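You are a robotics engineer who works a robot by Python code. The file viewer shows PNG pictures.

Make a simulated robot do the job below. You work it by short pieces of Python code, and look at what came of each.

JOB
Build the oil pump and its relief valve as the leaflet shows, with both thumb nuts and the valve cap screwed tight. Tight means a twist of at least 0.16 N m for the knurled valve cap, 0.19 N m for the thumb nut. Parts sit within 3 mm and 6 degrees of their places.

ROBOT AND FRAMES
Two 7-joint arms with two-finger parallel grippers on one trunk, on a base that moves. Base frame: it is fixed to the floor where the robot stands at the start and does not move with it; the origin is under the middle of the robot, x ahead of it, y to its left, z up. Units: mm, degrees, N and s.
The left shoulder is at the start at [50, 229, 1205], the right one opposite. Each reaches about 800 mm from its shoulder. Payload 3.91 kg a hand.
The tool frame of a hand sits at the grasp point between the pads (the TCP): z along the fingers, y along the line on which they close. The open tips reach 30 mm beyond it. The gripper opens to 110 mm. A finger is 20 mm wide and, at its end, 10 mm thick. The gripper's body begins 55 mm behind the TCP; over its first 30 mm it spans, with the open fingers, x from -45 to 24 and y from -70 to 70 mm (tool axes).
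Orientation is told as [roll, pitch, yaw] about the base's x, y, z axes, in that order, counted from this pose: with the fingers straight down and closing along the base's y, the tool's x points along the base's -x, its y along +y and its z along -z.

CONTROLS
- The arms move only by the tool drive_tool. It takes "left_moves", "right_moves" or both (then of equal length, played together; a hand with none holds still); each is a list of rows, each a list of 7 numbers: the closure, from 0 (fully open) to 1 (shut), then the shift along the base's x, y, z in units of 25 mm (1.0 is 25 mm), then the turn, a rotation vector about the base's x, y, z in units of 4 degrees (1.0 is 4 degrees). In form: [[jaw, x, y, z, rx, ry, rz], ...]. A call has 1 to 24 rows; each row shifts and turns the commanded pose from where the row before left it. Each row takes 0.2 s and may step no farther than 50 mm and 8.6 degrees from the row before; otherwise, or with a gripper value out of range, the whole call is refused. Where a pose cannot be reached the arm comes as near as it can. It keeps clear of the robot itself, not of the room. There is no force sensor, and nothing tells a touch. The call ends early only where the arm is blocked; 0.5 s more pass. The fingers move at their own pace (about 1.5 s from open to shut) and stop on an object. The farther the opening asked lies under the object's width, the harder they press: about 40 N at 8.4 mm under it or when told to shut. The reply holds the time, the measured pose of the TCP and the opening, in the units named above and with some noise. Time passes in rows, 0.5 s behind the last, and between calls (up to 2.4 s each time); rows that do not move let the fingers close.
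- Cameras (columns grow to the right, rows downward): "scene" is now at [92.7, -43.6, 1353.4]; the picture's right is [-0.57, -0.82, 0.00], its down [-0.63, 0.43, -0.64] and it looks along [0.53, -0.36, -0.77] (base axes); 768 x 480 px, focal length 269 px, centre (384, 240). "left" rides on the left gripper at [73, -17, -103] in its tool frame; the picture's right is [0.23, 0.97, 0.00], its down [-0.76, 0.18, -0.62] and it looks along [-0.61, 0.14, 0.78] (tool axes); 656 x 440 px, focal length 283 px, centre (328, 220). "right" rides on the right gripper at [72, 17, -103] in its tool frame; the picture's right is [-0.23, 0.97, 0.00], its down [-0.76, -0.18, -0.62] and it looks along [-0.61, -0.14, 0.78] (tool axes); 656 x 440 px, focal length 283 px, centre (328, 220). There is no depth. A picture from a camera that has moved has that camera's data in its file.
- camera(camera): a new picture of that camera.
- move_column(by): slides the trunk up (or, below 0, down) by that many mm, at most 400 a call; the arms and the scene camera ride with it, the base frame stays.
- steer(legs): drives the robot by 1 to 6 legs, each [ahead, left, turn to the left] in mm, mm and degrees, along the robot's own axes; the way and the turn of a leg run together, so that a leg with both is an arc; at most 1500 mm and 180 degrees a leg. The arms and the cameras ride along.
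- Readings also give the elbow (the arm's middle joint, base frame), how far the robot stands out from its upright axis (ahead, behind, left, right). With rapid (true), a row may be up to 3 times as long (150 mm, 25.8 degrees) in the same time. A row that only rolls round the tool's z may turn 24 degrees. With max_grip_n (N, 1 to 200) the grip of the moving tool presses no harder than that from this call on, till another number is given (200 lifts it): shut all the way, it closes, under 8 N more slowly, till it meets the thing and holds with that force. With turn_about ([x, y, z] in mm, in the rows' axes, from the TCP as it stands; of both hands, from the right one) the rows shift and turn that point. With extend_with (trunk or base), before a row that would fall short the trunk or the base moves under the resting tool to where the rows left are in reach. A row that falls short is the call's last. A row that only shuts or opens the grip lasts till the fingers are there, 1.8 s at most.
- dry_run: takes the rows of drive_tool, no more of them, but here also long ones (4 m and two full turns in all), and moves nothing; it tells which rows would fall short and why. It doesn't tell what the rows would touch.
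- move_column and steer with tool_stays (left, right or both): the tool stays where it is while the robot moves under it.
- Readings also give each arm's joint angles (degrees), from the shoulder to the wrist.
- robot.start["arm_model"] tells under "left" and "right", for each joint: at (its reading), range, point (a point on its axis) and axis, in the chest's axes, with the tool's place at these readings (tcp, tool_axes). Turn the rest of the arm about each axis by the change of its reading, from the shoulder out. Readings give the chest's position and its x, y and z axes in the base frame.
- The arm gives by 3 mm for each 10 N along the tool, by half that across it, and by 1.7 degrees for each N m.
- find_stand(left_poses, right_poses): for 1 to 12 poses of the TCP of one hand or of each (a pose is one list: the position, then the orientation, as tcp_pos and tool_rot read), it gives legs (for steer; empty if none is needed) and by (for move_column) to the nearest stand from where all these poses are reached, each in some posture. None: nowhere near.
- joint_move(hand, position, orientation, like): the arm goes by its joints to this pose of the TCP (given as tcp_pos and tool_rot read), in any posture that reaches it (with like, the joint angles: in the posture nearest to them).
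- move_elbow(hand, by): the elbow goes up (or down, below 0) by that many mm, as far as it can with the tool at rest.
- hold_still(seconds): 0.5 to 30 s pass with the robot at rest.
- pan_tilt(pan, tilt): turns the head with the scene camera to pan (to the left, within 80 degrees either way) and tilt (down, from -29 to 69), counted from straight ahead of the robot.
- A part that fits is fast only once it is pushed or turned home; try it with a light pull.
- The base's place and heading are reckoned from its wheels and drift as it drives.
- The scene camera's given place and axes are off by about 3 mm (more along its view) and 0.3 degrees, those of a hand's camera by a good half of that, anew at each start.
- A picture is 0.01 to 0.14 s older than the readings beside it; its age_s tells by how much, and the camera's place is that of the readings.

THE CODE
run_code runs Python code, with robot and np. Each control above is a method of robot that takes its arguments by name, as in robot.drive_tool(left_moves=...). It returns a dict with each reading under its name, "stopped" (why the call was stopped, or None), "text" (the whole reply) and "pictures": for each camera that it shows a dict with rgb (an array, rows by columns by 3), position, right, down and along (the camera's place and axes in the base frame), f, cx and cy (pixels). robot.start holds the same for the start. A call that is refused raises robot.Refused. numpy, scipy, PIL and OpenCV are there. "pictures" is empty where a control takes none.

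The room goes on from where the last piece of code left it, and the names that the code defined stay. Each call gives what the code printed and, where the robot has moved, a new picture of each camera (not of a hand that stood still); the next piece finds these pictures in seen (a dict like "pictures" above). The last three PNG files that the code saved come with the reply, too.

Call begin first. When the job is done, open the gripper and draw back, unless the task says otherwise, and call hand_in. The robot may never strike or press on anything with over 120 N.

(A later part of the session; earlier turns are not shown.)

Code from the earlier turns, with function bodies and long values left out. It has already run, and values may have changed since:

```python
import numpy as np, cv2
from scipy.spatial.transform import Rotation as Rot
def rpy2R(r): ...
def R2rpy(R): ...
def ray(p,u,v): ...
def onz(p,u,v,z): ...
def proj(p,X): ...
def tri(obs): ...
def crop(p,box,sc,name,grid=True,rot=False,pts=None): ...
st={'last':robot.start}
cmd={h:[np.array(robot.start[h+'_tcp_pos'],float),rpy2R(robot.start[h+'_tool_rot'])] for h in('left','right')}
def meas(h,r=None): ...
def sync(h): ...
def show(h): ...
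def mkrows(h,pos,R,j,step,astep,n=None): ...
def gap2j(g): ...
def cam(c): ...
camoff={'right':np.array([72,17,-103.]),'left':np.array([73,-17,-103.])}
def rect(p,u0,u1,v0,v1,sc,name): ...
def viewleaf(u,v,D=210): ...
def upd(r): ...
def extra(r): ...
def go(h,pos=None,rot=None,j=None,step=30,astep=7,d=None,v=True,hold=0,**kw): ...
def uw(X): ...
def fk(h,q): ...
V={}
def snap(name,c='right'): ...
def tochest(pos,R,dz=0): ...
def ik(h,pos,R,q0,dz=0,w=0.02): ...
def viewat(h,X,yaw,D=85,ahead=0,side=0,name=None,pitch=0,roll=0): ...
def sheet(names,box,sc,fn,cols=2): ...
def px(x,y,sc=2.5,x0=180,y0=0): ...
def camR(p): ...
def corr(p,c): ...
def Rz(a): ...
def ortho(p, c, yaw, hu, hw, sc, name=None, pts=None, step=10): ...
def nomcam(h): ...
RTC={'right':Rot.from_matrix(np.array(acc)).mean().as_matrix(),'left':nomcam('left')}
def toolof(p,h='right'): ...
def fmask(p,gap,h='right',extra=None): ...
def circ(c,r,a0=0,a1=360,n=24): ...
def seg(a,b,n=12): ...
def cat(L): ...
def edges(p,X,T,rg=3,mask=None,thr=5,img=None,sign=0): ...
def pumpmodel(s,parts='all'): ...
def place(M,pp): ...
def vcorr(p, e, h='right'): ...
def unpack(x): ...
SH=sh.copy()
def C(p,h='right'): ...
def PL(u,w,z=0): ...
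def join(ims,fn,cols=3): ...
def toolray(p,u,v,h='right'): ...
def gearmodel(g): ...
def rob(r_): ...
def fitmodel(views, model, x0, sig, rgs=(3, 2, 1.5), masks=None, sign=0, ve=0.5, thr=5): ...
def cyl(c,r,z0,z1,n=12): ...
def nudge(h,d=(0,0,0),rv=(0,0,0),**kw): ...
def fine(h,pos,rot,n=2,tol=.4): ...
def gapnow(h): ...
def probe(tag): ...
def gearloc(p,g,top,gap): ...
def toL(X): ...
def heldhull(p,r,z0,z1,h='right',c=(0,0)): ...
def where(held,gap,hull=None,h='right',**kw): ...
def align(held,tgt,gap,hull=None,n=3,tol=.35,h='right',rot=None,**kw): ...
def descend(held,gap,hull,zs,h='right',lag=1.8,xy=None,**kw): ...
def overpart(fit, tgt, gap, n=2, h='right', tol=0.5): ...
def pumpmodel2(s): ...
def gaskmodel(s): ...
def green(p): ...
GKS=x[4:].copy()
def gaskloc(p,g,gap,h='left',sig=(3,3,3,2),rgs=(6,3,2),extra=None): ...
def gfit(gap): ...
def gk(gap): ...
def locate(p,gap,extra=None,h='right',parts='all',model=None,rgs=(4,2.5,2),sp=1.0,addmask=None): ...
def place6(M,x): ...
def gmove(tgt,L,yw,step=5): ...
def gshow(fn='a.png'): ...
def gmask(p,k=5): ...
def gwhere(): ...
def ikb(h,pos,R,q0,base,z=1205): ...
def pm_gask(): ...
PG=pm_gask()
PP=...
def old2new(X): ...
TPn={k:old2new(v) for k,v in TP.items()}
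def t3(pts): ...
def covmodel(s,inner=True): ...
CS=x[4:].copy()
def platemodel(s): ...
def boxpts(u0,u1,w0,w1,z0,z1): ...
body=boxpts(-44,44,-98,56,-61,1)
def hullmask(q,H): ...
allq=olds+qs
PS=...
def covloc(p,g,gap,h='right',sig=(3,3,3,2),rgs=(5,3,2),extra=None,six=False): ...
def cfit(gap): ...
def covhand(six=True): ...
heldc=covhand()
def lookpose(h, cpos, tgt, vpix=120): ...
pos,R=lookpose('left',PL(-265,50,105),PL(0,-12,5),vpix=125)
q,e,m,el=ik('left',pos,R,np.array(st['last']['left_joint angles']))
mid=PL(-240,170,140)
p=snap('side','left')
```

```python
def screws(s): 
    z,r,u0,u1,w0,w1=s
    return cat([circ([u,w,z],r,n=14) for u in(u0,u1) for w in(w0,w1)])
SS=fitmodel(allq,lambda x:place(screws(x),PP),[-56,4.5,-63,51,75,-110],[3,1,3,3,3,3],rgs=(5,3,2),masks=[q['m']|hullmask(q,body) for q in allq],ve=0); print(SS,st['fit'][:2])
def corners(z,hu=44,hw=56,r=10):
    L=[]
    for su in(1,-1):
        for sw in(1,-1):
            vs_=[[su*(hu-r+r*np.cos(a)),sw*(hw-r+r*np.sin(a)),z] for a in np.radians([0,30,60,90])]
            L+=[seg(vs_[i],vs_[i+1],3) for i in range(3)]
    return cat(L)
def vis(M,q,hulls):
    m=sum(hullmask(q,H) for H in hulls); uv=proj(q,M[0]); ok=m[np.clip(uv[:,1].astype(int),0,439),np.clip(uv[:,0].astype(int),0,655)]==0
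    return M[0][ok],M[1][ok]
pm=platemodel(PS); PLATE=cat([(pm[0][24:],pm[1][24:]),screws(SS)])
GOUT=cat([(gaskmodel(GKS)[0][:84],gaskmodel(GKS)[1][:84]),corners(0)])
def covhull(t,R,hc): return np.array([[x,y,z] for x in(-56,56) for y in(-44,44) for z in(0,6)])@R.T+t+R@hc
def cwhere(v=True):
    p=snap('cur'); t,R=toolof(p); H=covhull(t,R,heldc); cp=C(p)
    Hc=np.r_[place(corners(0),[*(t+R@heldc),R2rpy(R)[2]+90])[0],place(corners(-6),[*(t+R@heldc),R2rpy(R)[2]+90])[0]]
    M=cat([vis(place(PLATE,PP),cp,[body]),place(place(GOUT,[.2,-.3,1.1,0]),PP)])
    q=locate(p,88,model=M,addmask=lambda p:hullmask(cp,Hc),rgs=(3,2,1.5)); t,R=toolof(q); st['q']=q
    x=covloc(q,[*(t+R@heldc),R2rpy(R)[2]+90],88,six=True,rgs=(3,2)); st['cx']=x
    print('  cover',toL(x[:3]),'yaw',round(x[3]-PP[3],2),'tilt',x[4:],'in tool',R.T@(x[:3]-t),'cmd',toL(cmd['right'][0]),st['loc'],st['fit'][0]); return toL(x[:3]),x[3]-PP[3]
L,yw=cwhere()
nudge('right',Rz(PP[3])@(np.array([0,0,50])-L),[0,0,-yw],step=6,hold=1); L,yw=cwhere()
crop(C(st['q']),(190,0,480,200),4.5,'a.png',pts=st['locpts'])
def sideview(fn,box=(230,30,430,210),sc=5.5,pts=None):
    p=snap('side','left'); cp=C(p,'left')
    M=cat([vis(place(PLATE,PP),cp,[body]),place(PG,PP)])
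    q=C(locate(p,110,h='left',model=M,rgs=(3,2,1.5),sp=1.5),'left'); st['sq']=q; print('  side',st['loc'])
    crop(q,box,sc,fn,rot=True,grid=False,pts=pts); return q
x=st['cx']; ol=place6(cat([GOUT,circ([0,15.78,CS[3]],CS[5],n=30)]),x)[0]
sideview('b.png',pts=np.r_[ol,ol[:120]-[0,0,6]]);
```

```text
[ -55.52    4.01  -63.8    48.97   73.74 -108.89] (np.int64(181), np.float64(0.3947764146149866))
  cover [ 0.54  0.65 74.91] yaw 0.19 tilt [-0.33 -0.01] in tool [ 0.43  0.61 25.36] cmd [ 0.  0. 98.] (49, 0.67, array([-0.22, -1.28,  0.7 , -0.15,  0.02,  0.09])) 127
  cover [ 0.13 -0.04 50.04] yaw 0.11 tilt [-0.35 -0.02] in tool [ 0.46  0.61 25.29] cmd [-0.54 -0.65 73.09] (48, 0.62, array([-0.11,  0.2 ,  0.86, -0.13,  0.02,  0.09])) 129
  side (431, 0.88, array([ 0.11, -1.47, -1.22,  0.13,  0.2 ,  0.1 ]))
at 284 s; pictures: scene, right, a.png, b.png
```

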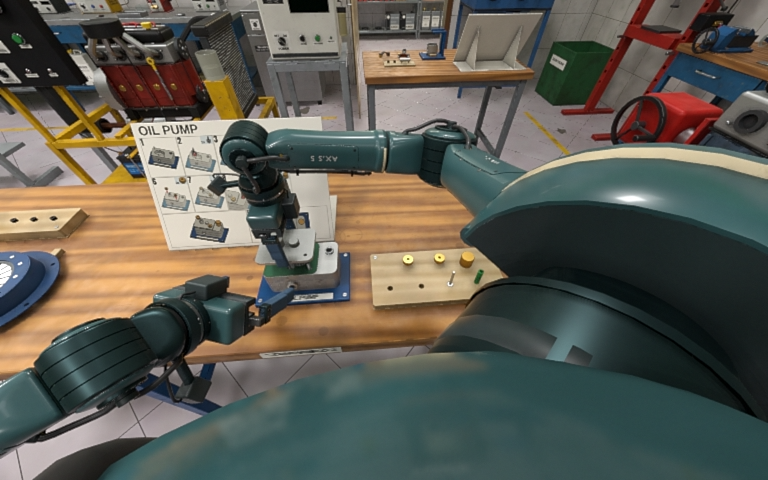

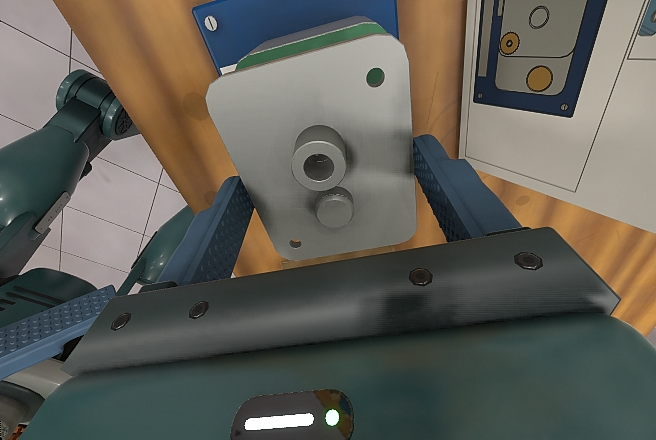

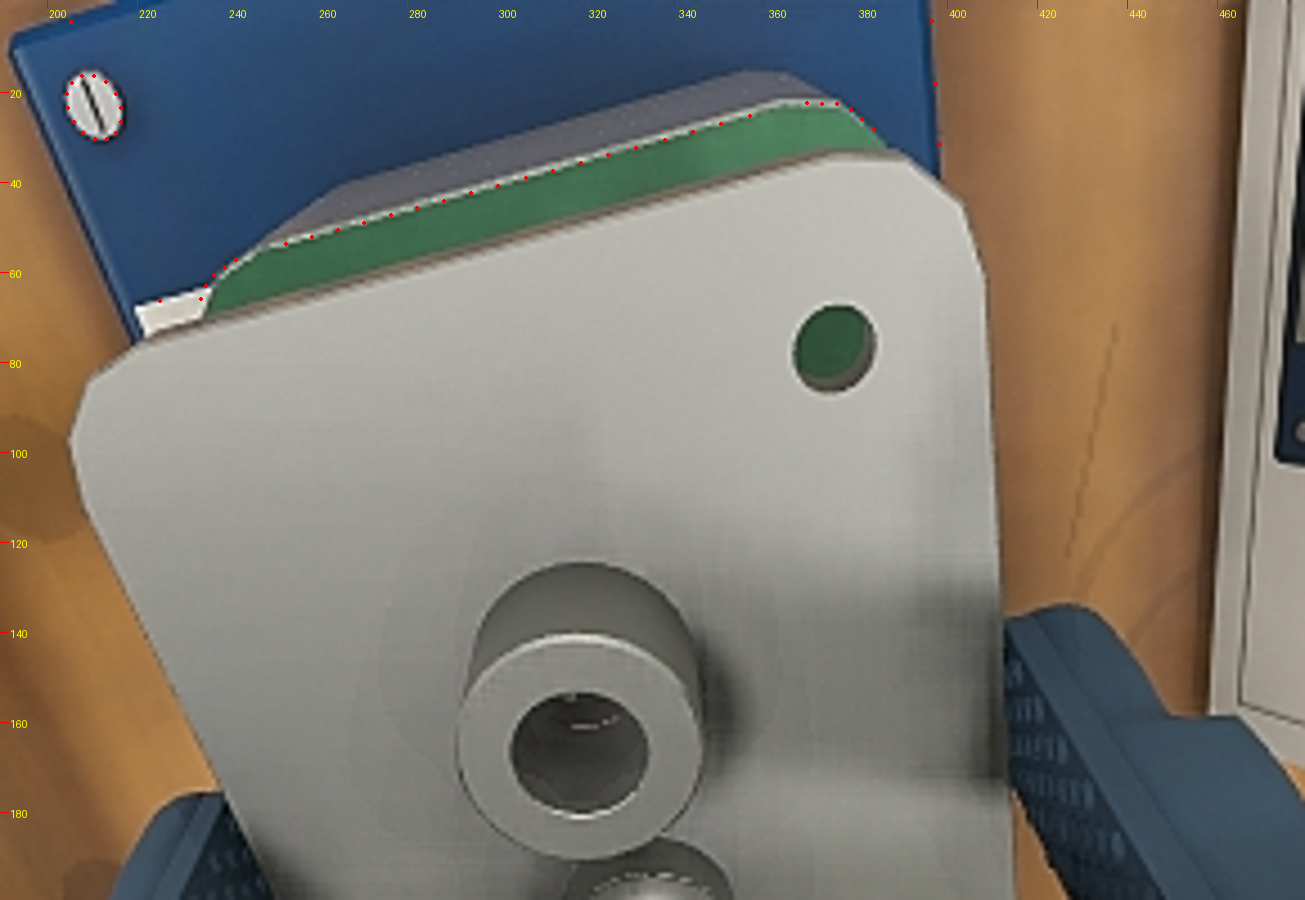

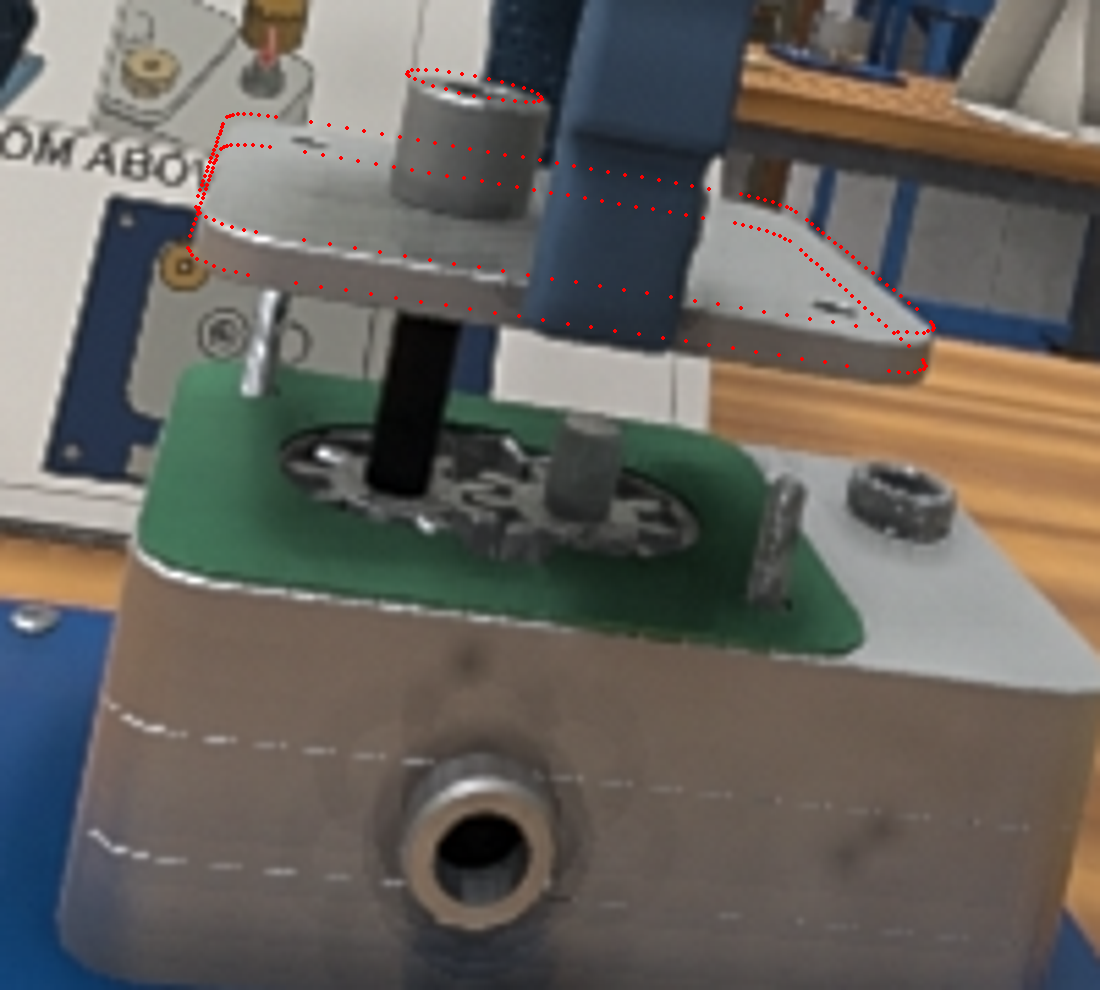

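```python
def cwhere(v=True):
    p=snap('cur'); t,R=toolof(p); cp=C(p)
    Hc=np.r_[place(corners(0),[*(t+R@heldc),R2rpy(R)[2]+90])[0],place(corners(-7),[*(t+R@heldc),R2rpy(R)[2]+90])[0]]
    M=cat([vis(place(PLATE,PP),cp,[body]),place(place(GOUT,[.2,-.3,1.1,0]),PP)])
    q=locate(p,88,model=M,addmask=lambda p:hullmask(cp,Hc),rgs=(3,2,1.5)); t,R=toolof(q); st['q']=q
    x=covloc(q,[*(t+R@heldc),R2rpy(R)[2]+90],88,six=True,rgs=(3,2)); st['cx']=x; st['cin']=R.T@(x[:3]-t)
    print('  cover',toL(x[:3]),'yaw',round(x[3]-PP[3],2),'tilt',x[4:],'in tool',st['cin'],'cmd',toL(cmd['right'][0]),'raw z',round(toL(toolof(p)[0])[2],1),st['loc'][:2]); return toL(x[:3]),x[3]-PP[3]
def cstep(dz,corr_=True):
    global L,yw
    e=np.r_[np.array([-.1,0])-L[:2],0]; e=Rz(PP[3])@e*.5*(np.linalg.norm(e)>.4)*corr_
    nudge('right',e+[0,0,dz],step=1.5,hold=1); L,yw=cwhere()
    lag=L[2]+heldc[2]-toL(cmd['right'][0])[2]-2.2
    if abs(st['cx'][4:]).max()>1.3 or lag>2: print('tilt/lag',lag); return False
    return True
for dz in(-3,-3,-3,-3,-3,-3):
    if not cstep(dz): break
x=st['cx']; ol=place6(GOUT,x)[0]; sideview('b.png',pts=np.r_[ol,ol-[0,0,7]]);
crop(C(st['q']),(190,0,480,260),4,'a.png',pts=st['locpts'])
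```

```text
cover [ 1.19 -0.15 47.98] yaw 0.14 tilt [-0.32 -0.06] in tool [ 0.47  0.62 25.26] cmd [-0.54 -0.65 70.09] raw z 72.9 (45, 0.67)
  cover [ 0.74 -0.34 43.77] yaw 0.09 tilt [-0.23 -0.  ] in tool [ 0.47  0.61 25.27] cmd [-1.18 -0.57 67.09] raw z 68.6 (44, 0.69)
  cover [ 0.08 -0.52 40.5 ] yaw 0.08 tilt [-0.31  0.02] in tool [ 0.47  0.62 25.28] cmd [-1.6  -0.41 64.09] raw z 63.7 (44, 0.69)
  cover [-0.22  0.13 37.36] yaw 0.03 tilt [-0.31 -0.09] in tool [ 0.45  0.61 25.32] cmd [-1.69 -0.15 61.09] raw z 61.1 (43, 0.68)
  cover [ 0.08  2.14 34.35] yaw -0.04 tilt [-0.   -0.12] in tool [ 0.47  0.62 25.31] cmd [-1.69 -0.15 58.09] raw z 59.4 (9, 0.76)
  cover [-0.47 -0.24 32.1 ] yaw 0.03 tilt [-0.23 -0.09] in tool [ 0.45  0.62 25.28] cmd [-1.78 -1.22 55.09] raw z 57.2 (42, 0.64)
  side (389, 0.87, array([-0.41, -1.19, -1.53,  0.05, -0.01,  0.08]))
at 289 s; pictures: scene, right, b.png, a.png
```

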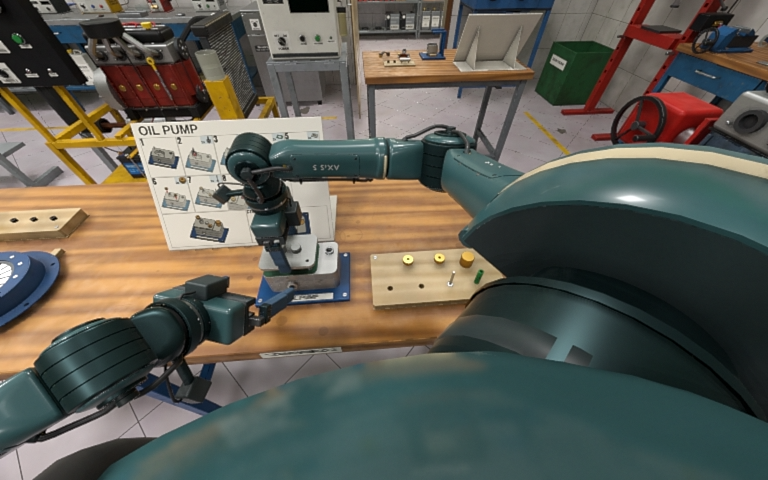

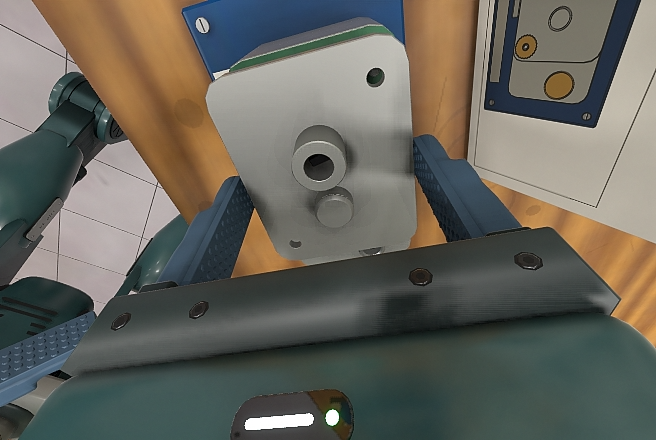

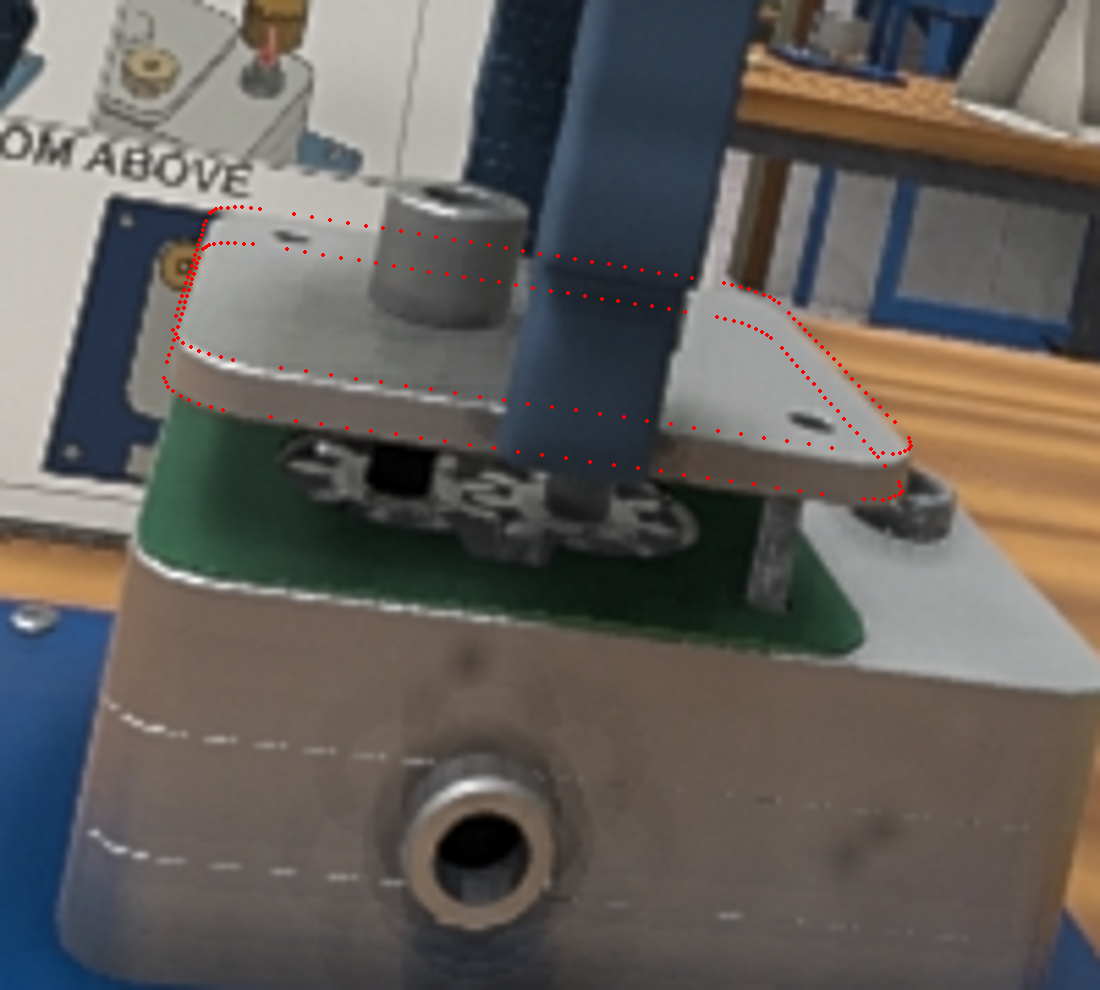

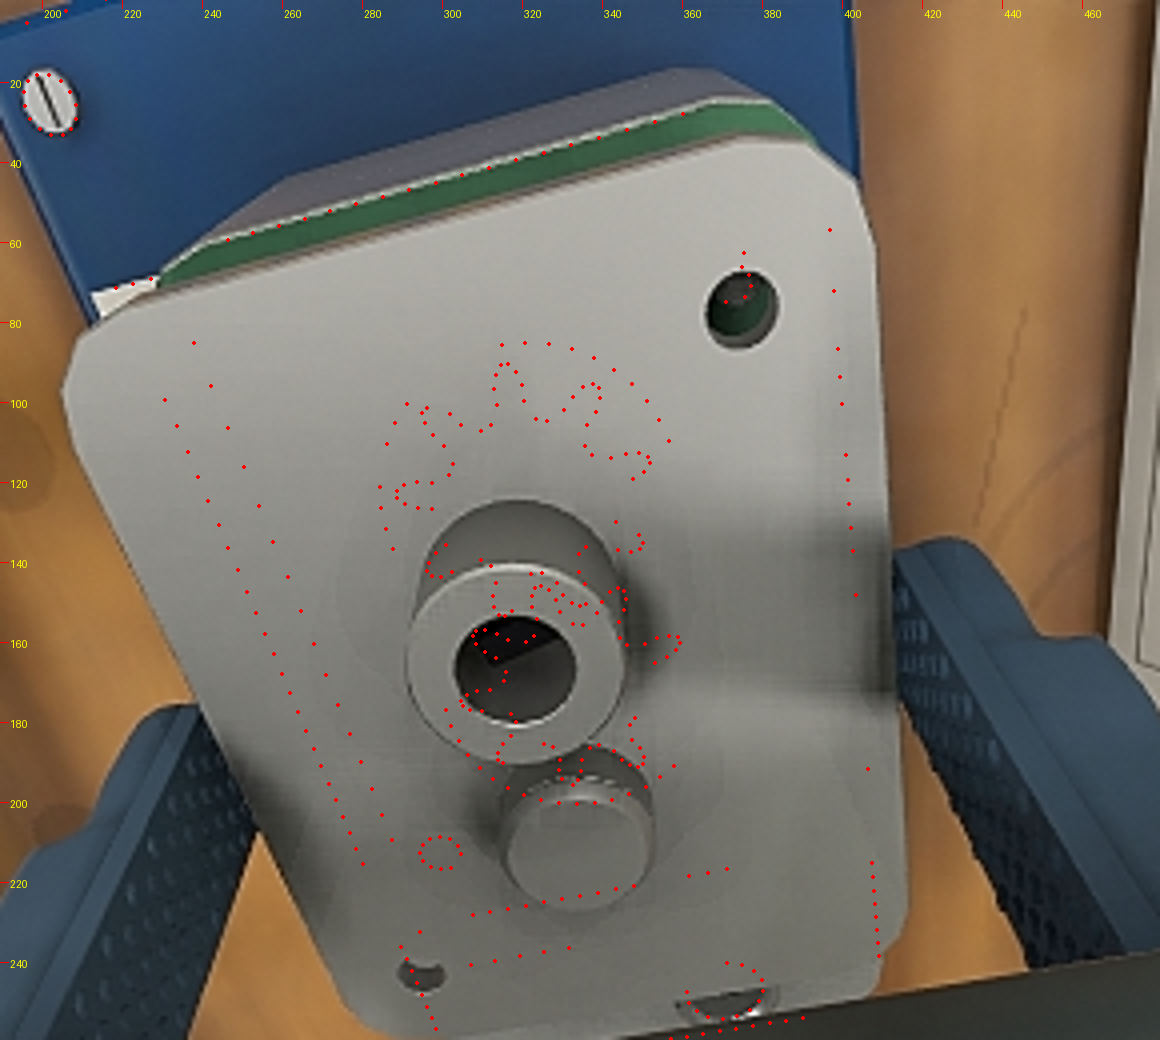

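```python
nudge('right',Rz(PP[3])@[.4,.6,-2],hold=1); L,yw=cwhere()
for dz in(-3,-3,-4,-3,-3,-3,-3):
    if not cstep(dz,corr_=False): break
x=st['cx']; ol=place6(GOUT,x)[0]; sideview('b.png',pts=np.r_[ol,ol-[0,0,7]]);
crop(C(st['q']),(190,0,480,260),4,'a.png')
```

```text
cover [ 0.34 -0.14 30.62] yaw 0.16 tilt [-0.18 -0.08] in tool [ 0.47  0.62 25.27] cmd [-1.38 -0.62 53.09] raw z 54.4 (43, 0.71)
  cover [-0.07  0.11 27.52] yaw 0.12 tilt [-0.32 -0.11] in tool [ 0.47  0.63 25.26] cmd [-1.38 -0.62 50.09] raw z 52.0 (41, 0.61)
  cover [ 0.2   0.19 23.99] yaw 0.21 tilt [-0.23 -0.05] in tool [ 0.48  0.62 25.32] cmd [-1.38 -0.62 47.09] raw z 48.1 (38, 0.58)
  cover [ 0.51  0.09 20.2 ] yaw 0.19 tilt [-0.3   0.02] in tool [ 0.47  0.62 25.2 ] cmd [-1.38 -0.62 43.09] raw z 43.8 (37, 0.71)
  cover [ 0.25  0.19 16.93] yaw 0.18 tilt [-0.45 -0.01] in tool [ 0.5   0.64 25.12] cmd [-1.38 -0.62 40.09] raw z 40.8 (38, 0.63)
  cover [ 0.31 -0.63 13.78] yaw 0.16 tilt [-0.39 -0.11] in tool [ 0.49  0.68 24.99] cmd [-1.38 -0.62 37.09] raw z 37.4 (20, 0.47)
  cover [ 0.47 -0.63 11.51] yaw 0.12 tilt [-0.43 -0.01] in tool [ 0.52  0.68 25.09] cmd [-1.38 -0.62 34.09] raw z 34.9 (24, 0.46)
  cover [ 0.43 -0.57 10.18] yaw 0.07 tilt [-0.51 -0.17] in tool [ 0.53  0.68 24.96] cmd [-1.38 -0.62 31.09] raw z 33.8 (25, 0.42)
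tilt/lag 2.223913774644674
  side (273, 0.92, array([-0.32, -1.47, -1.19,  0.14,  0.11,  0.07]))
at 295 s; pictures: scene, right, b.png, a.png
```

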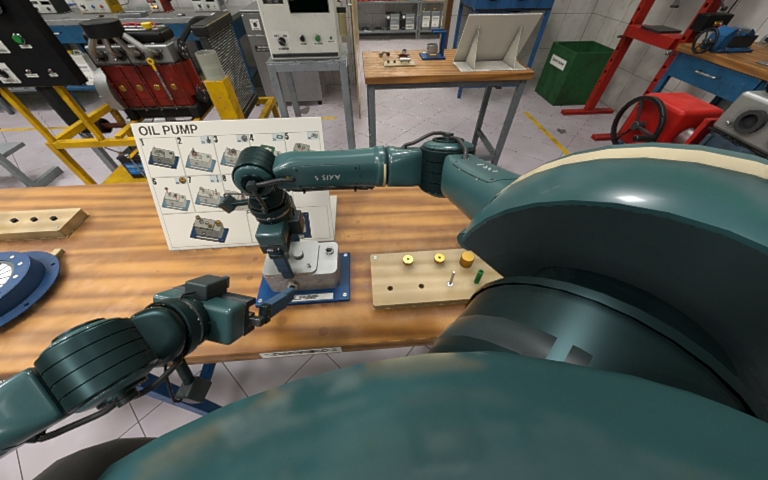

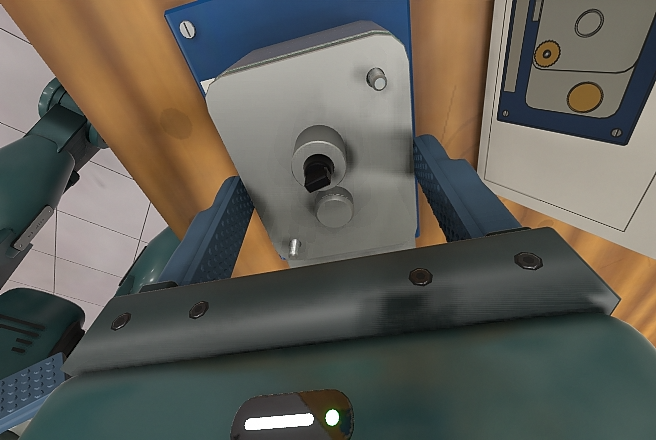

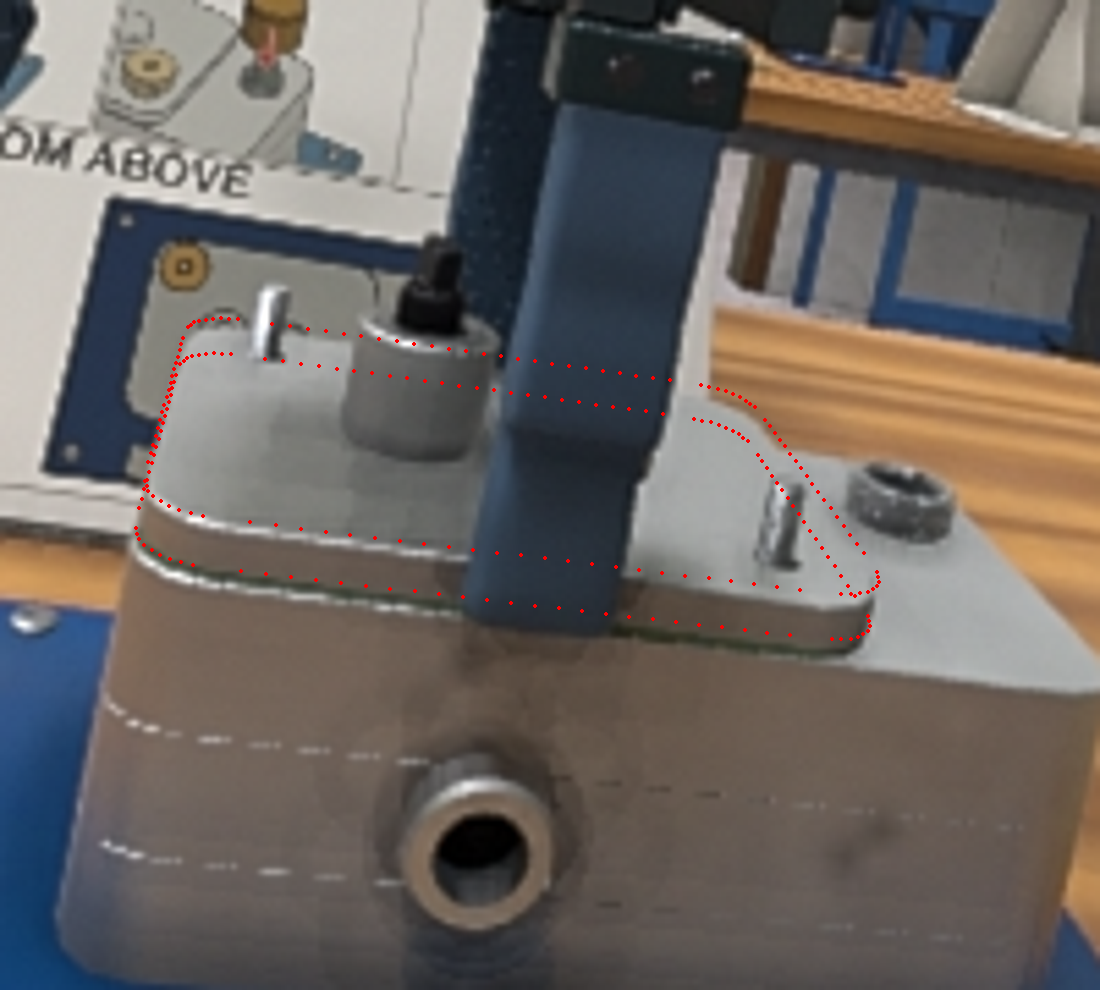

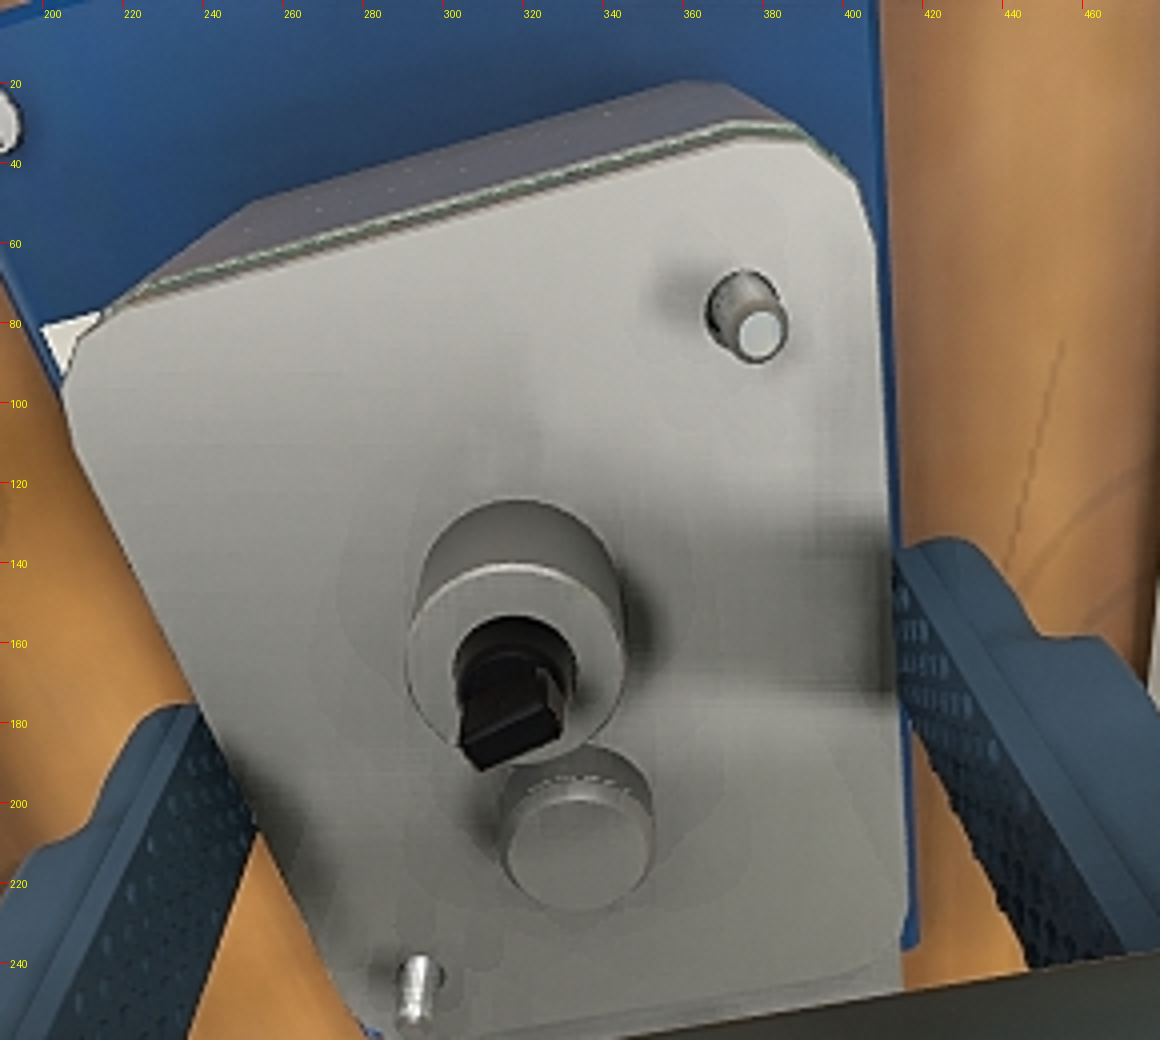

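```python
nudge('right',[0,0,1],hold=1)
go('right',j=gap2j(102),hold=2,v=False)
go('right',d=[0,0,60],step=10,v=False)
go('right',PL(0,-15,105),[0,0,PP[3]],j=0,astep=8,hold=2)
def pm_fixed():
    uf,ub,wl,wr,c,Rp,un,rb,zb,su,sw,sz,sr,vu,vw,vz,vr=SH
    return cat([seg([uf,-86,0],[uf,-60,0],10),seg([ub,-86,0],[ub,-60,0],8),seg([-30,wr,0],[30,wr,0],18),circ([su,sw,sz],sr,n=10),circ([-su,-sw,sz],sr,n=10),circ([vu,vw,vz],vr,n=16)])
p=snap('cov'); M=cat([vis(place(PLATE,PP),C(p),[boxpts(-44,44,-98,56,-61,8)]),place(pm_fixed(),PP)])
q=locate(p,110,model=M); print(st['loc']); pts=st['locpts']
x=covloc(q,[*PL(0,0,8),PP[3]],110,six=True,extra=[cyl(PL(0,15.78),6,PP[2]+26,PP[2]+40)]); print(toL(x[:3]),x[3]-PP[3],x[4:],st['fit'][:2]); COV=np.r_[toL(x[:3]),x[3]-PP[3]]
crop(C(q),(180,0,470,220),4.5,'a.png',pts=np.r_[pts,place6(covmodel(CS),x)[0]])
sideview('b.png');
```

```text
right t 301.0 pos [510.8, -394.6, 995.9] rot [0.2, 0.0, -11.0] gap 110.0 | cmd [ 510.71 -393.43  994.36] [  0.     0.   -11.25] | stop None
(131, 0.42, array([-1.62, -1.35,  1.12, -0.01, -0.  , -0.02]))
[-0.23 -0.45  8.58] -0.008068792166064043 [ 0.3  -0.17] (np.int64(135), np.float64(0.4255763976136804))
  side (280, 0.92, array([-0.04, -1.43, -1.1 ,  0.11,  0.18,  0.06]))
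at 301 s; pictures: scene, right, a.png, b.png
```

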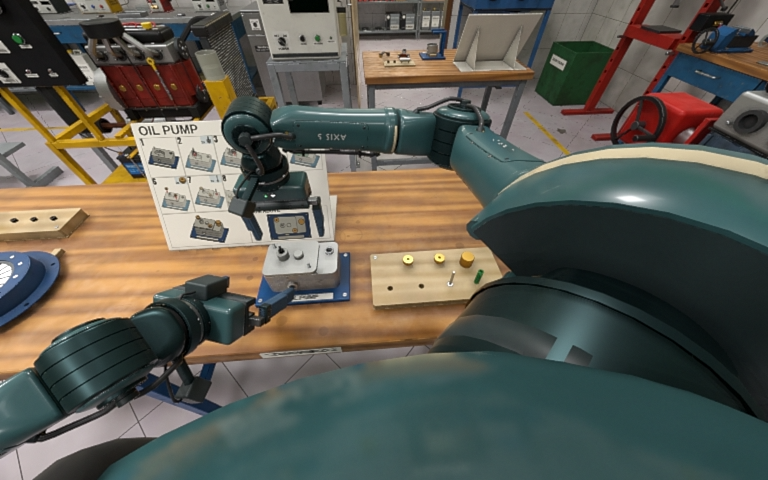

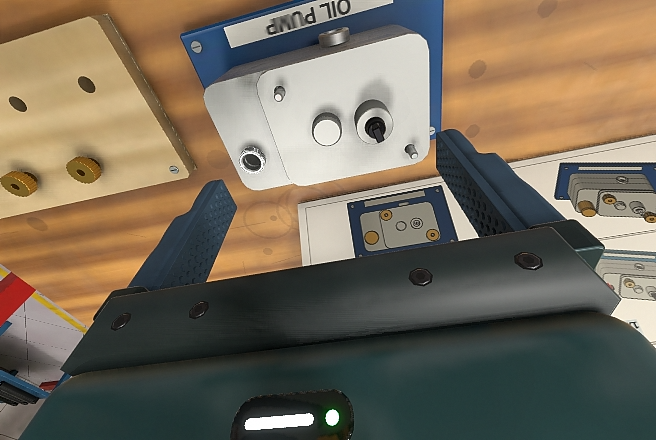

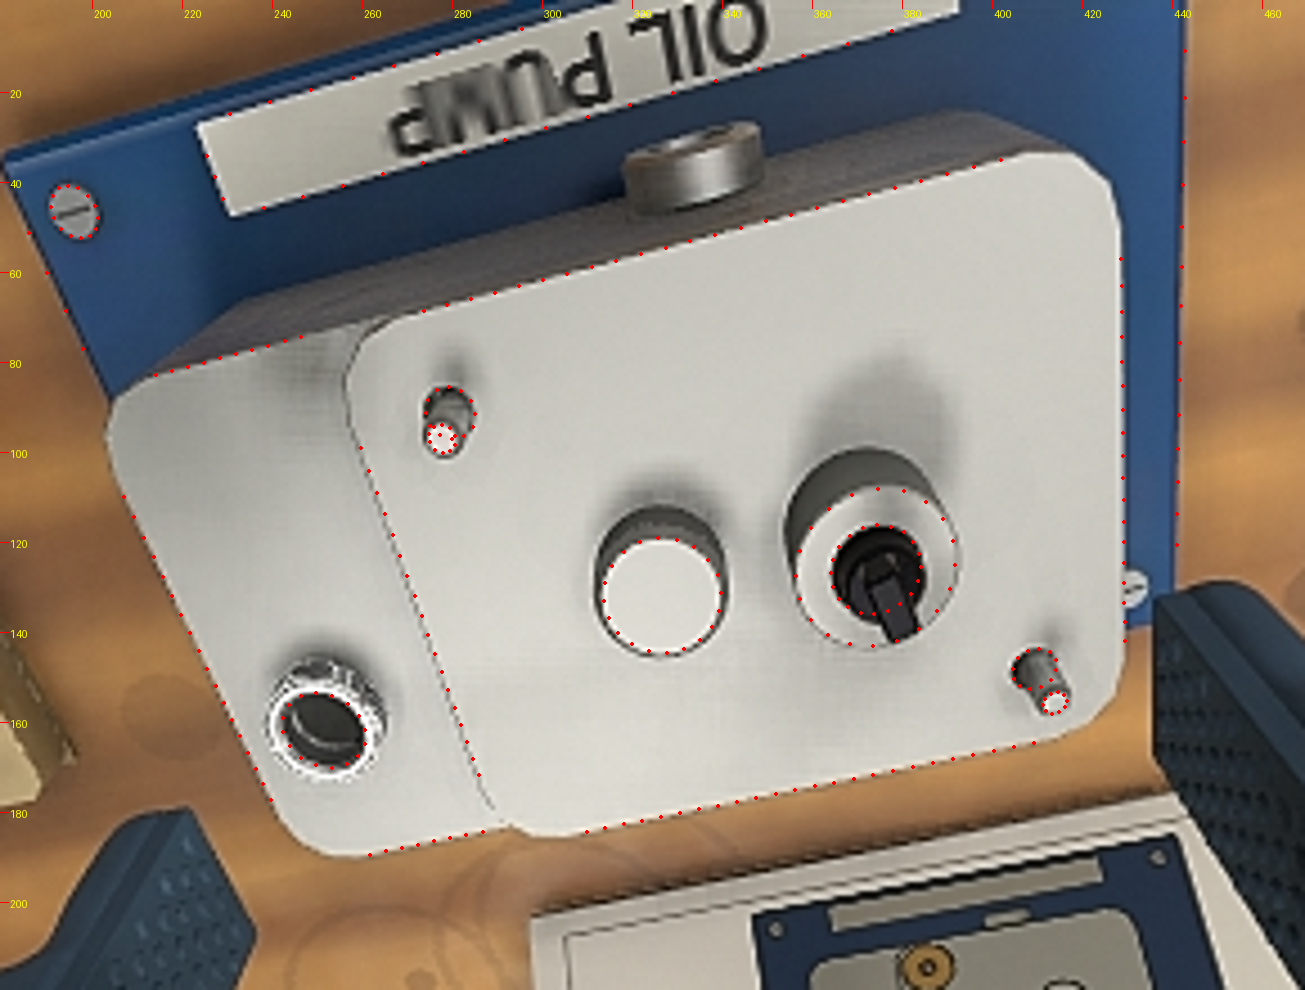

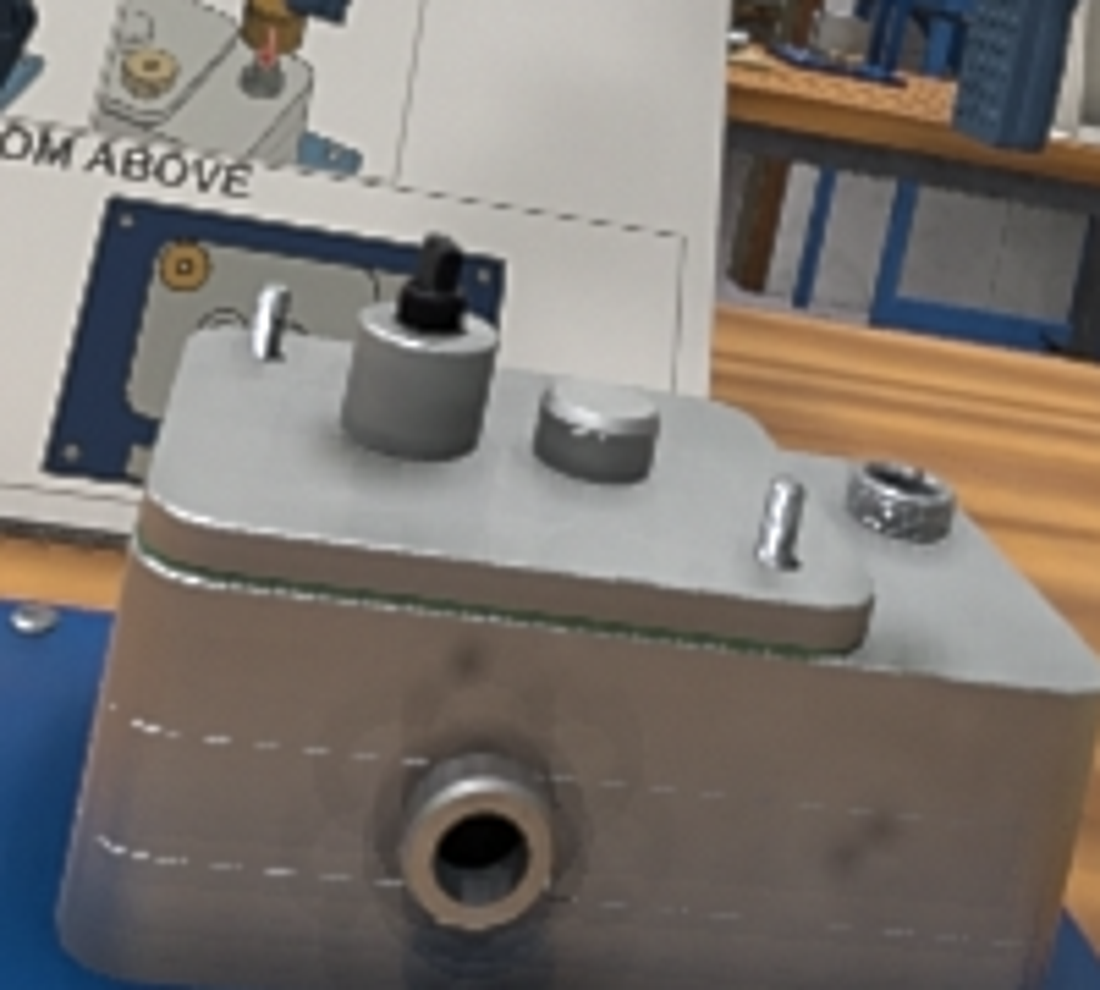

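```python
p=V['g2_pre']
for (u,v) in[(360,149),(380,148),(388,170),(400,172),(408,200),(426,243)]:
    o,d=toolray(p,u,v); print((u,v),o+d*(10-o[0])/d[0])
nudge('left',Rz(PP[3])@[-25,0,5])
n1=TPn['n1']; print(n1)
go('right',[480,-540,1000],v=False)
go('right',[n1[0],n1[1],930],[0,0,PP[3]],j=gap2j(40),hold=2); print(st['last']['right_joint angles'])
p=snap('n1a'); crop(C(p),(200,60,440,230),6,'a.png',pts=np.r_[circ(n1,12)[0],circ(n1,3.3)[0]])
crop(V['side'],(0,0,170,100),8,'b.png',rot=True,grid=False)
```

```text
(360, 149) [10.   19.65 28.7 ]
(380, 148) [10.   29.01 25.12]
(388, 170) [10.   29.21  3.33]
(400, 172) [10.   33.5  -0.16]
(408, 200) [ 10.    32.4  -19.88]
(426, 243) [ 10.    32.73 -42.12]
[ 467.29 -632.49  857.65]
right t 304.5 pos [470.0, -634.5, 929.8] rot [0.1, 0.1, -11.1] gap 39.7 | cmd [ 467.29 -632.49  930.  ] [  0.     0.   -11.25] | stop None
[58.6, 87.3, -76.0, 123.9, -101.0, 76.4, -102.2]
at 305 s; pictures: scene, right, left, a.png, b.png
```

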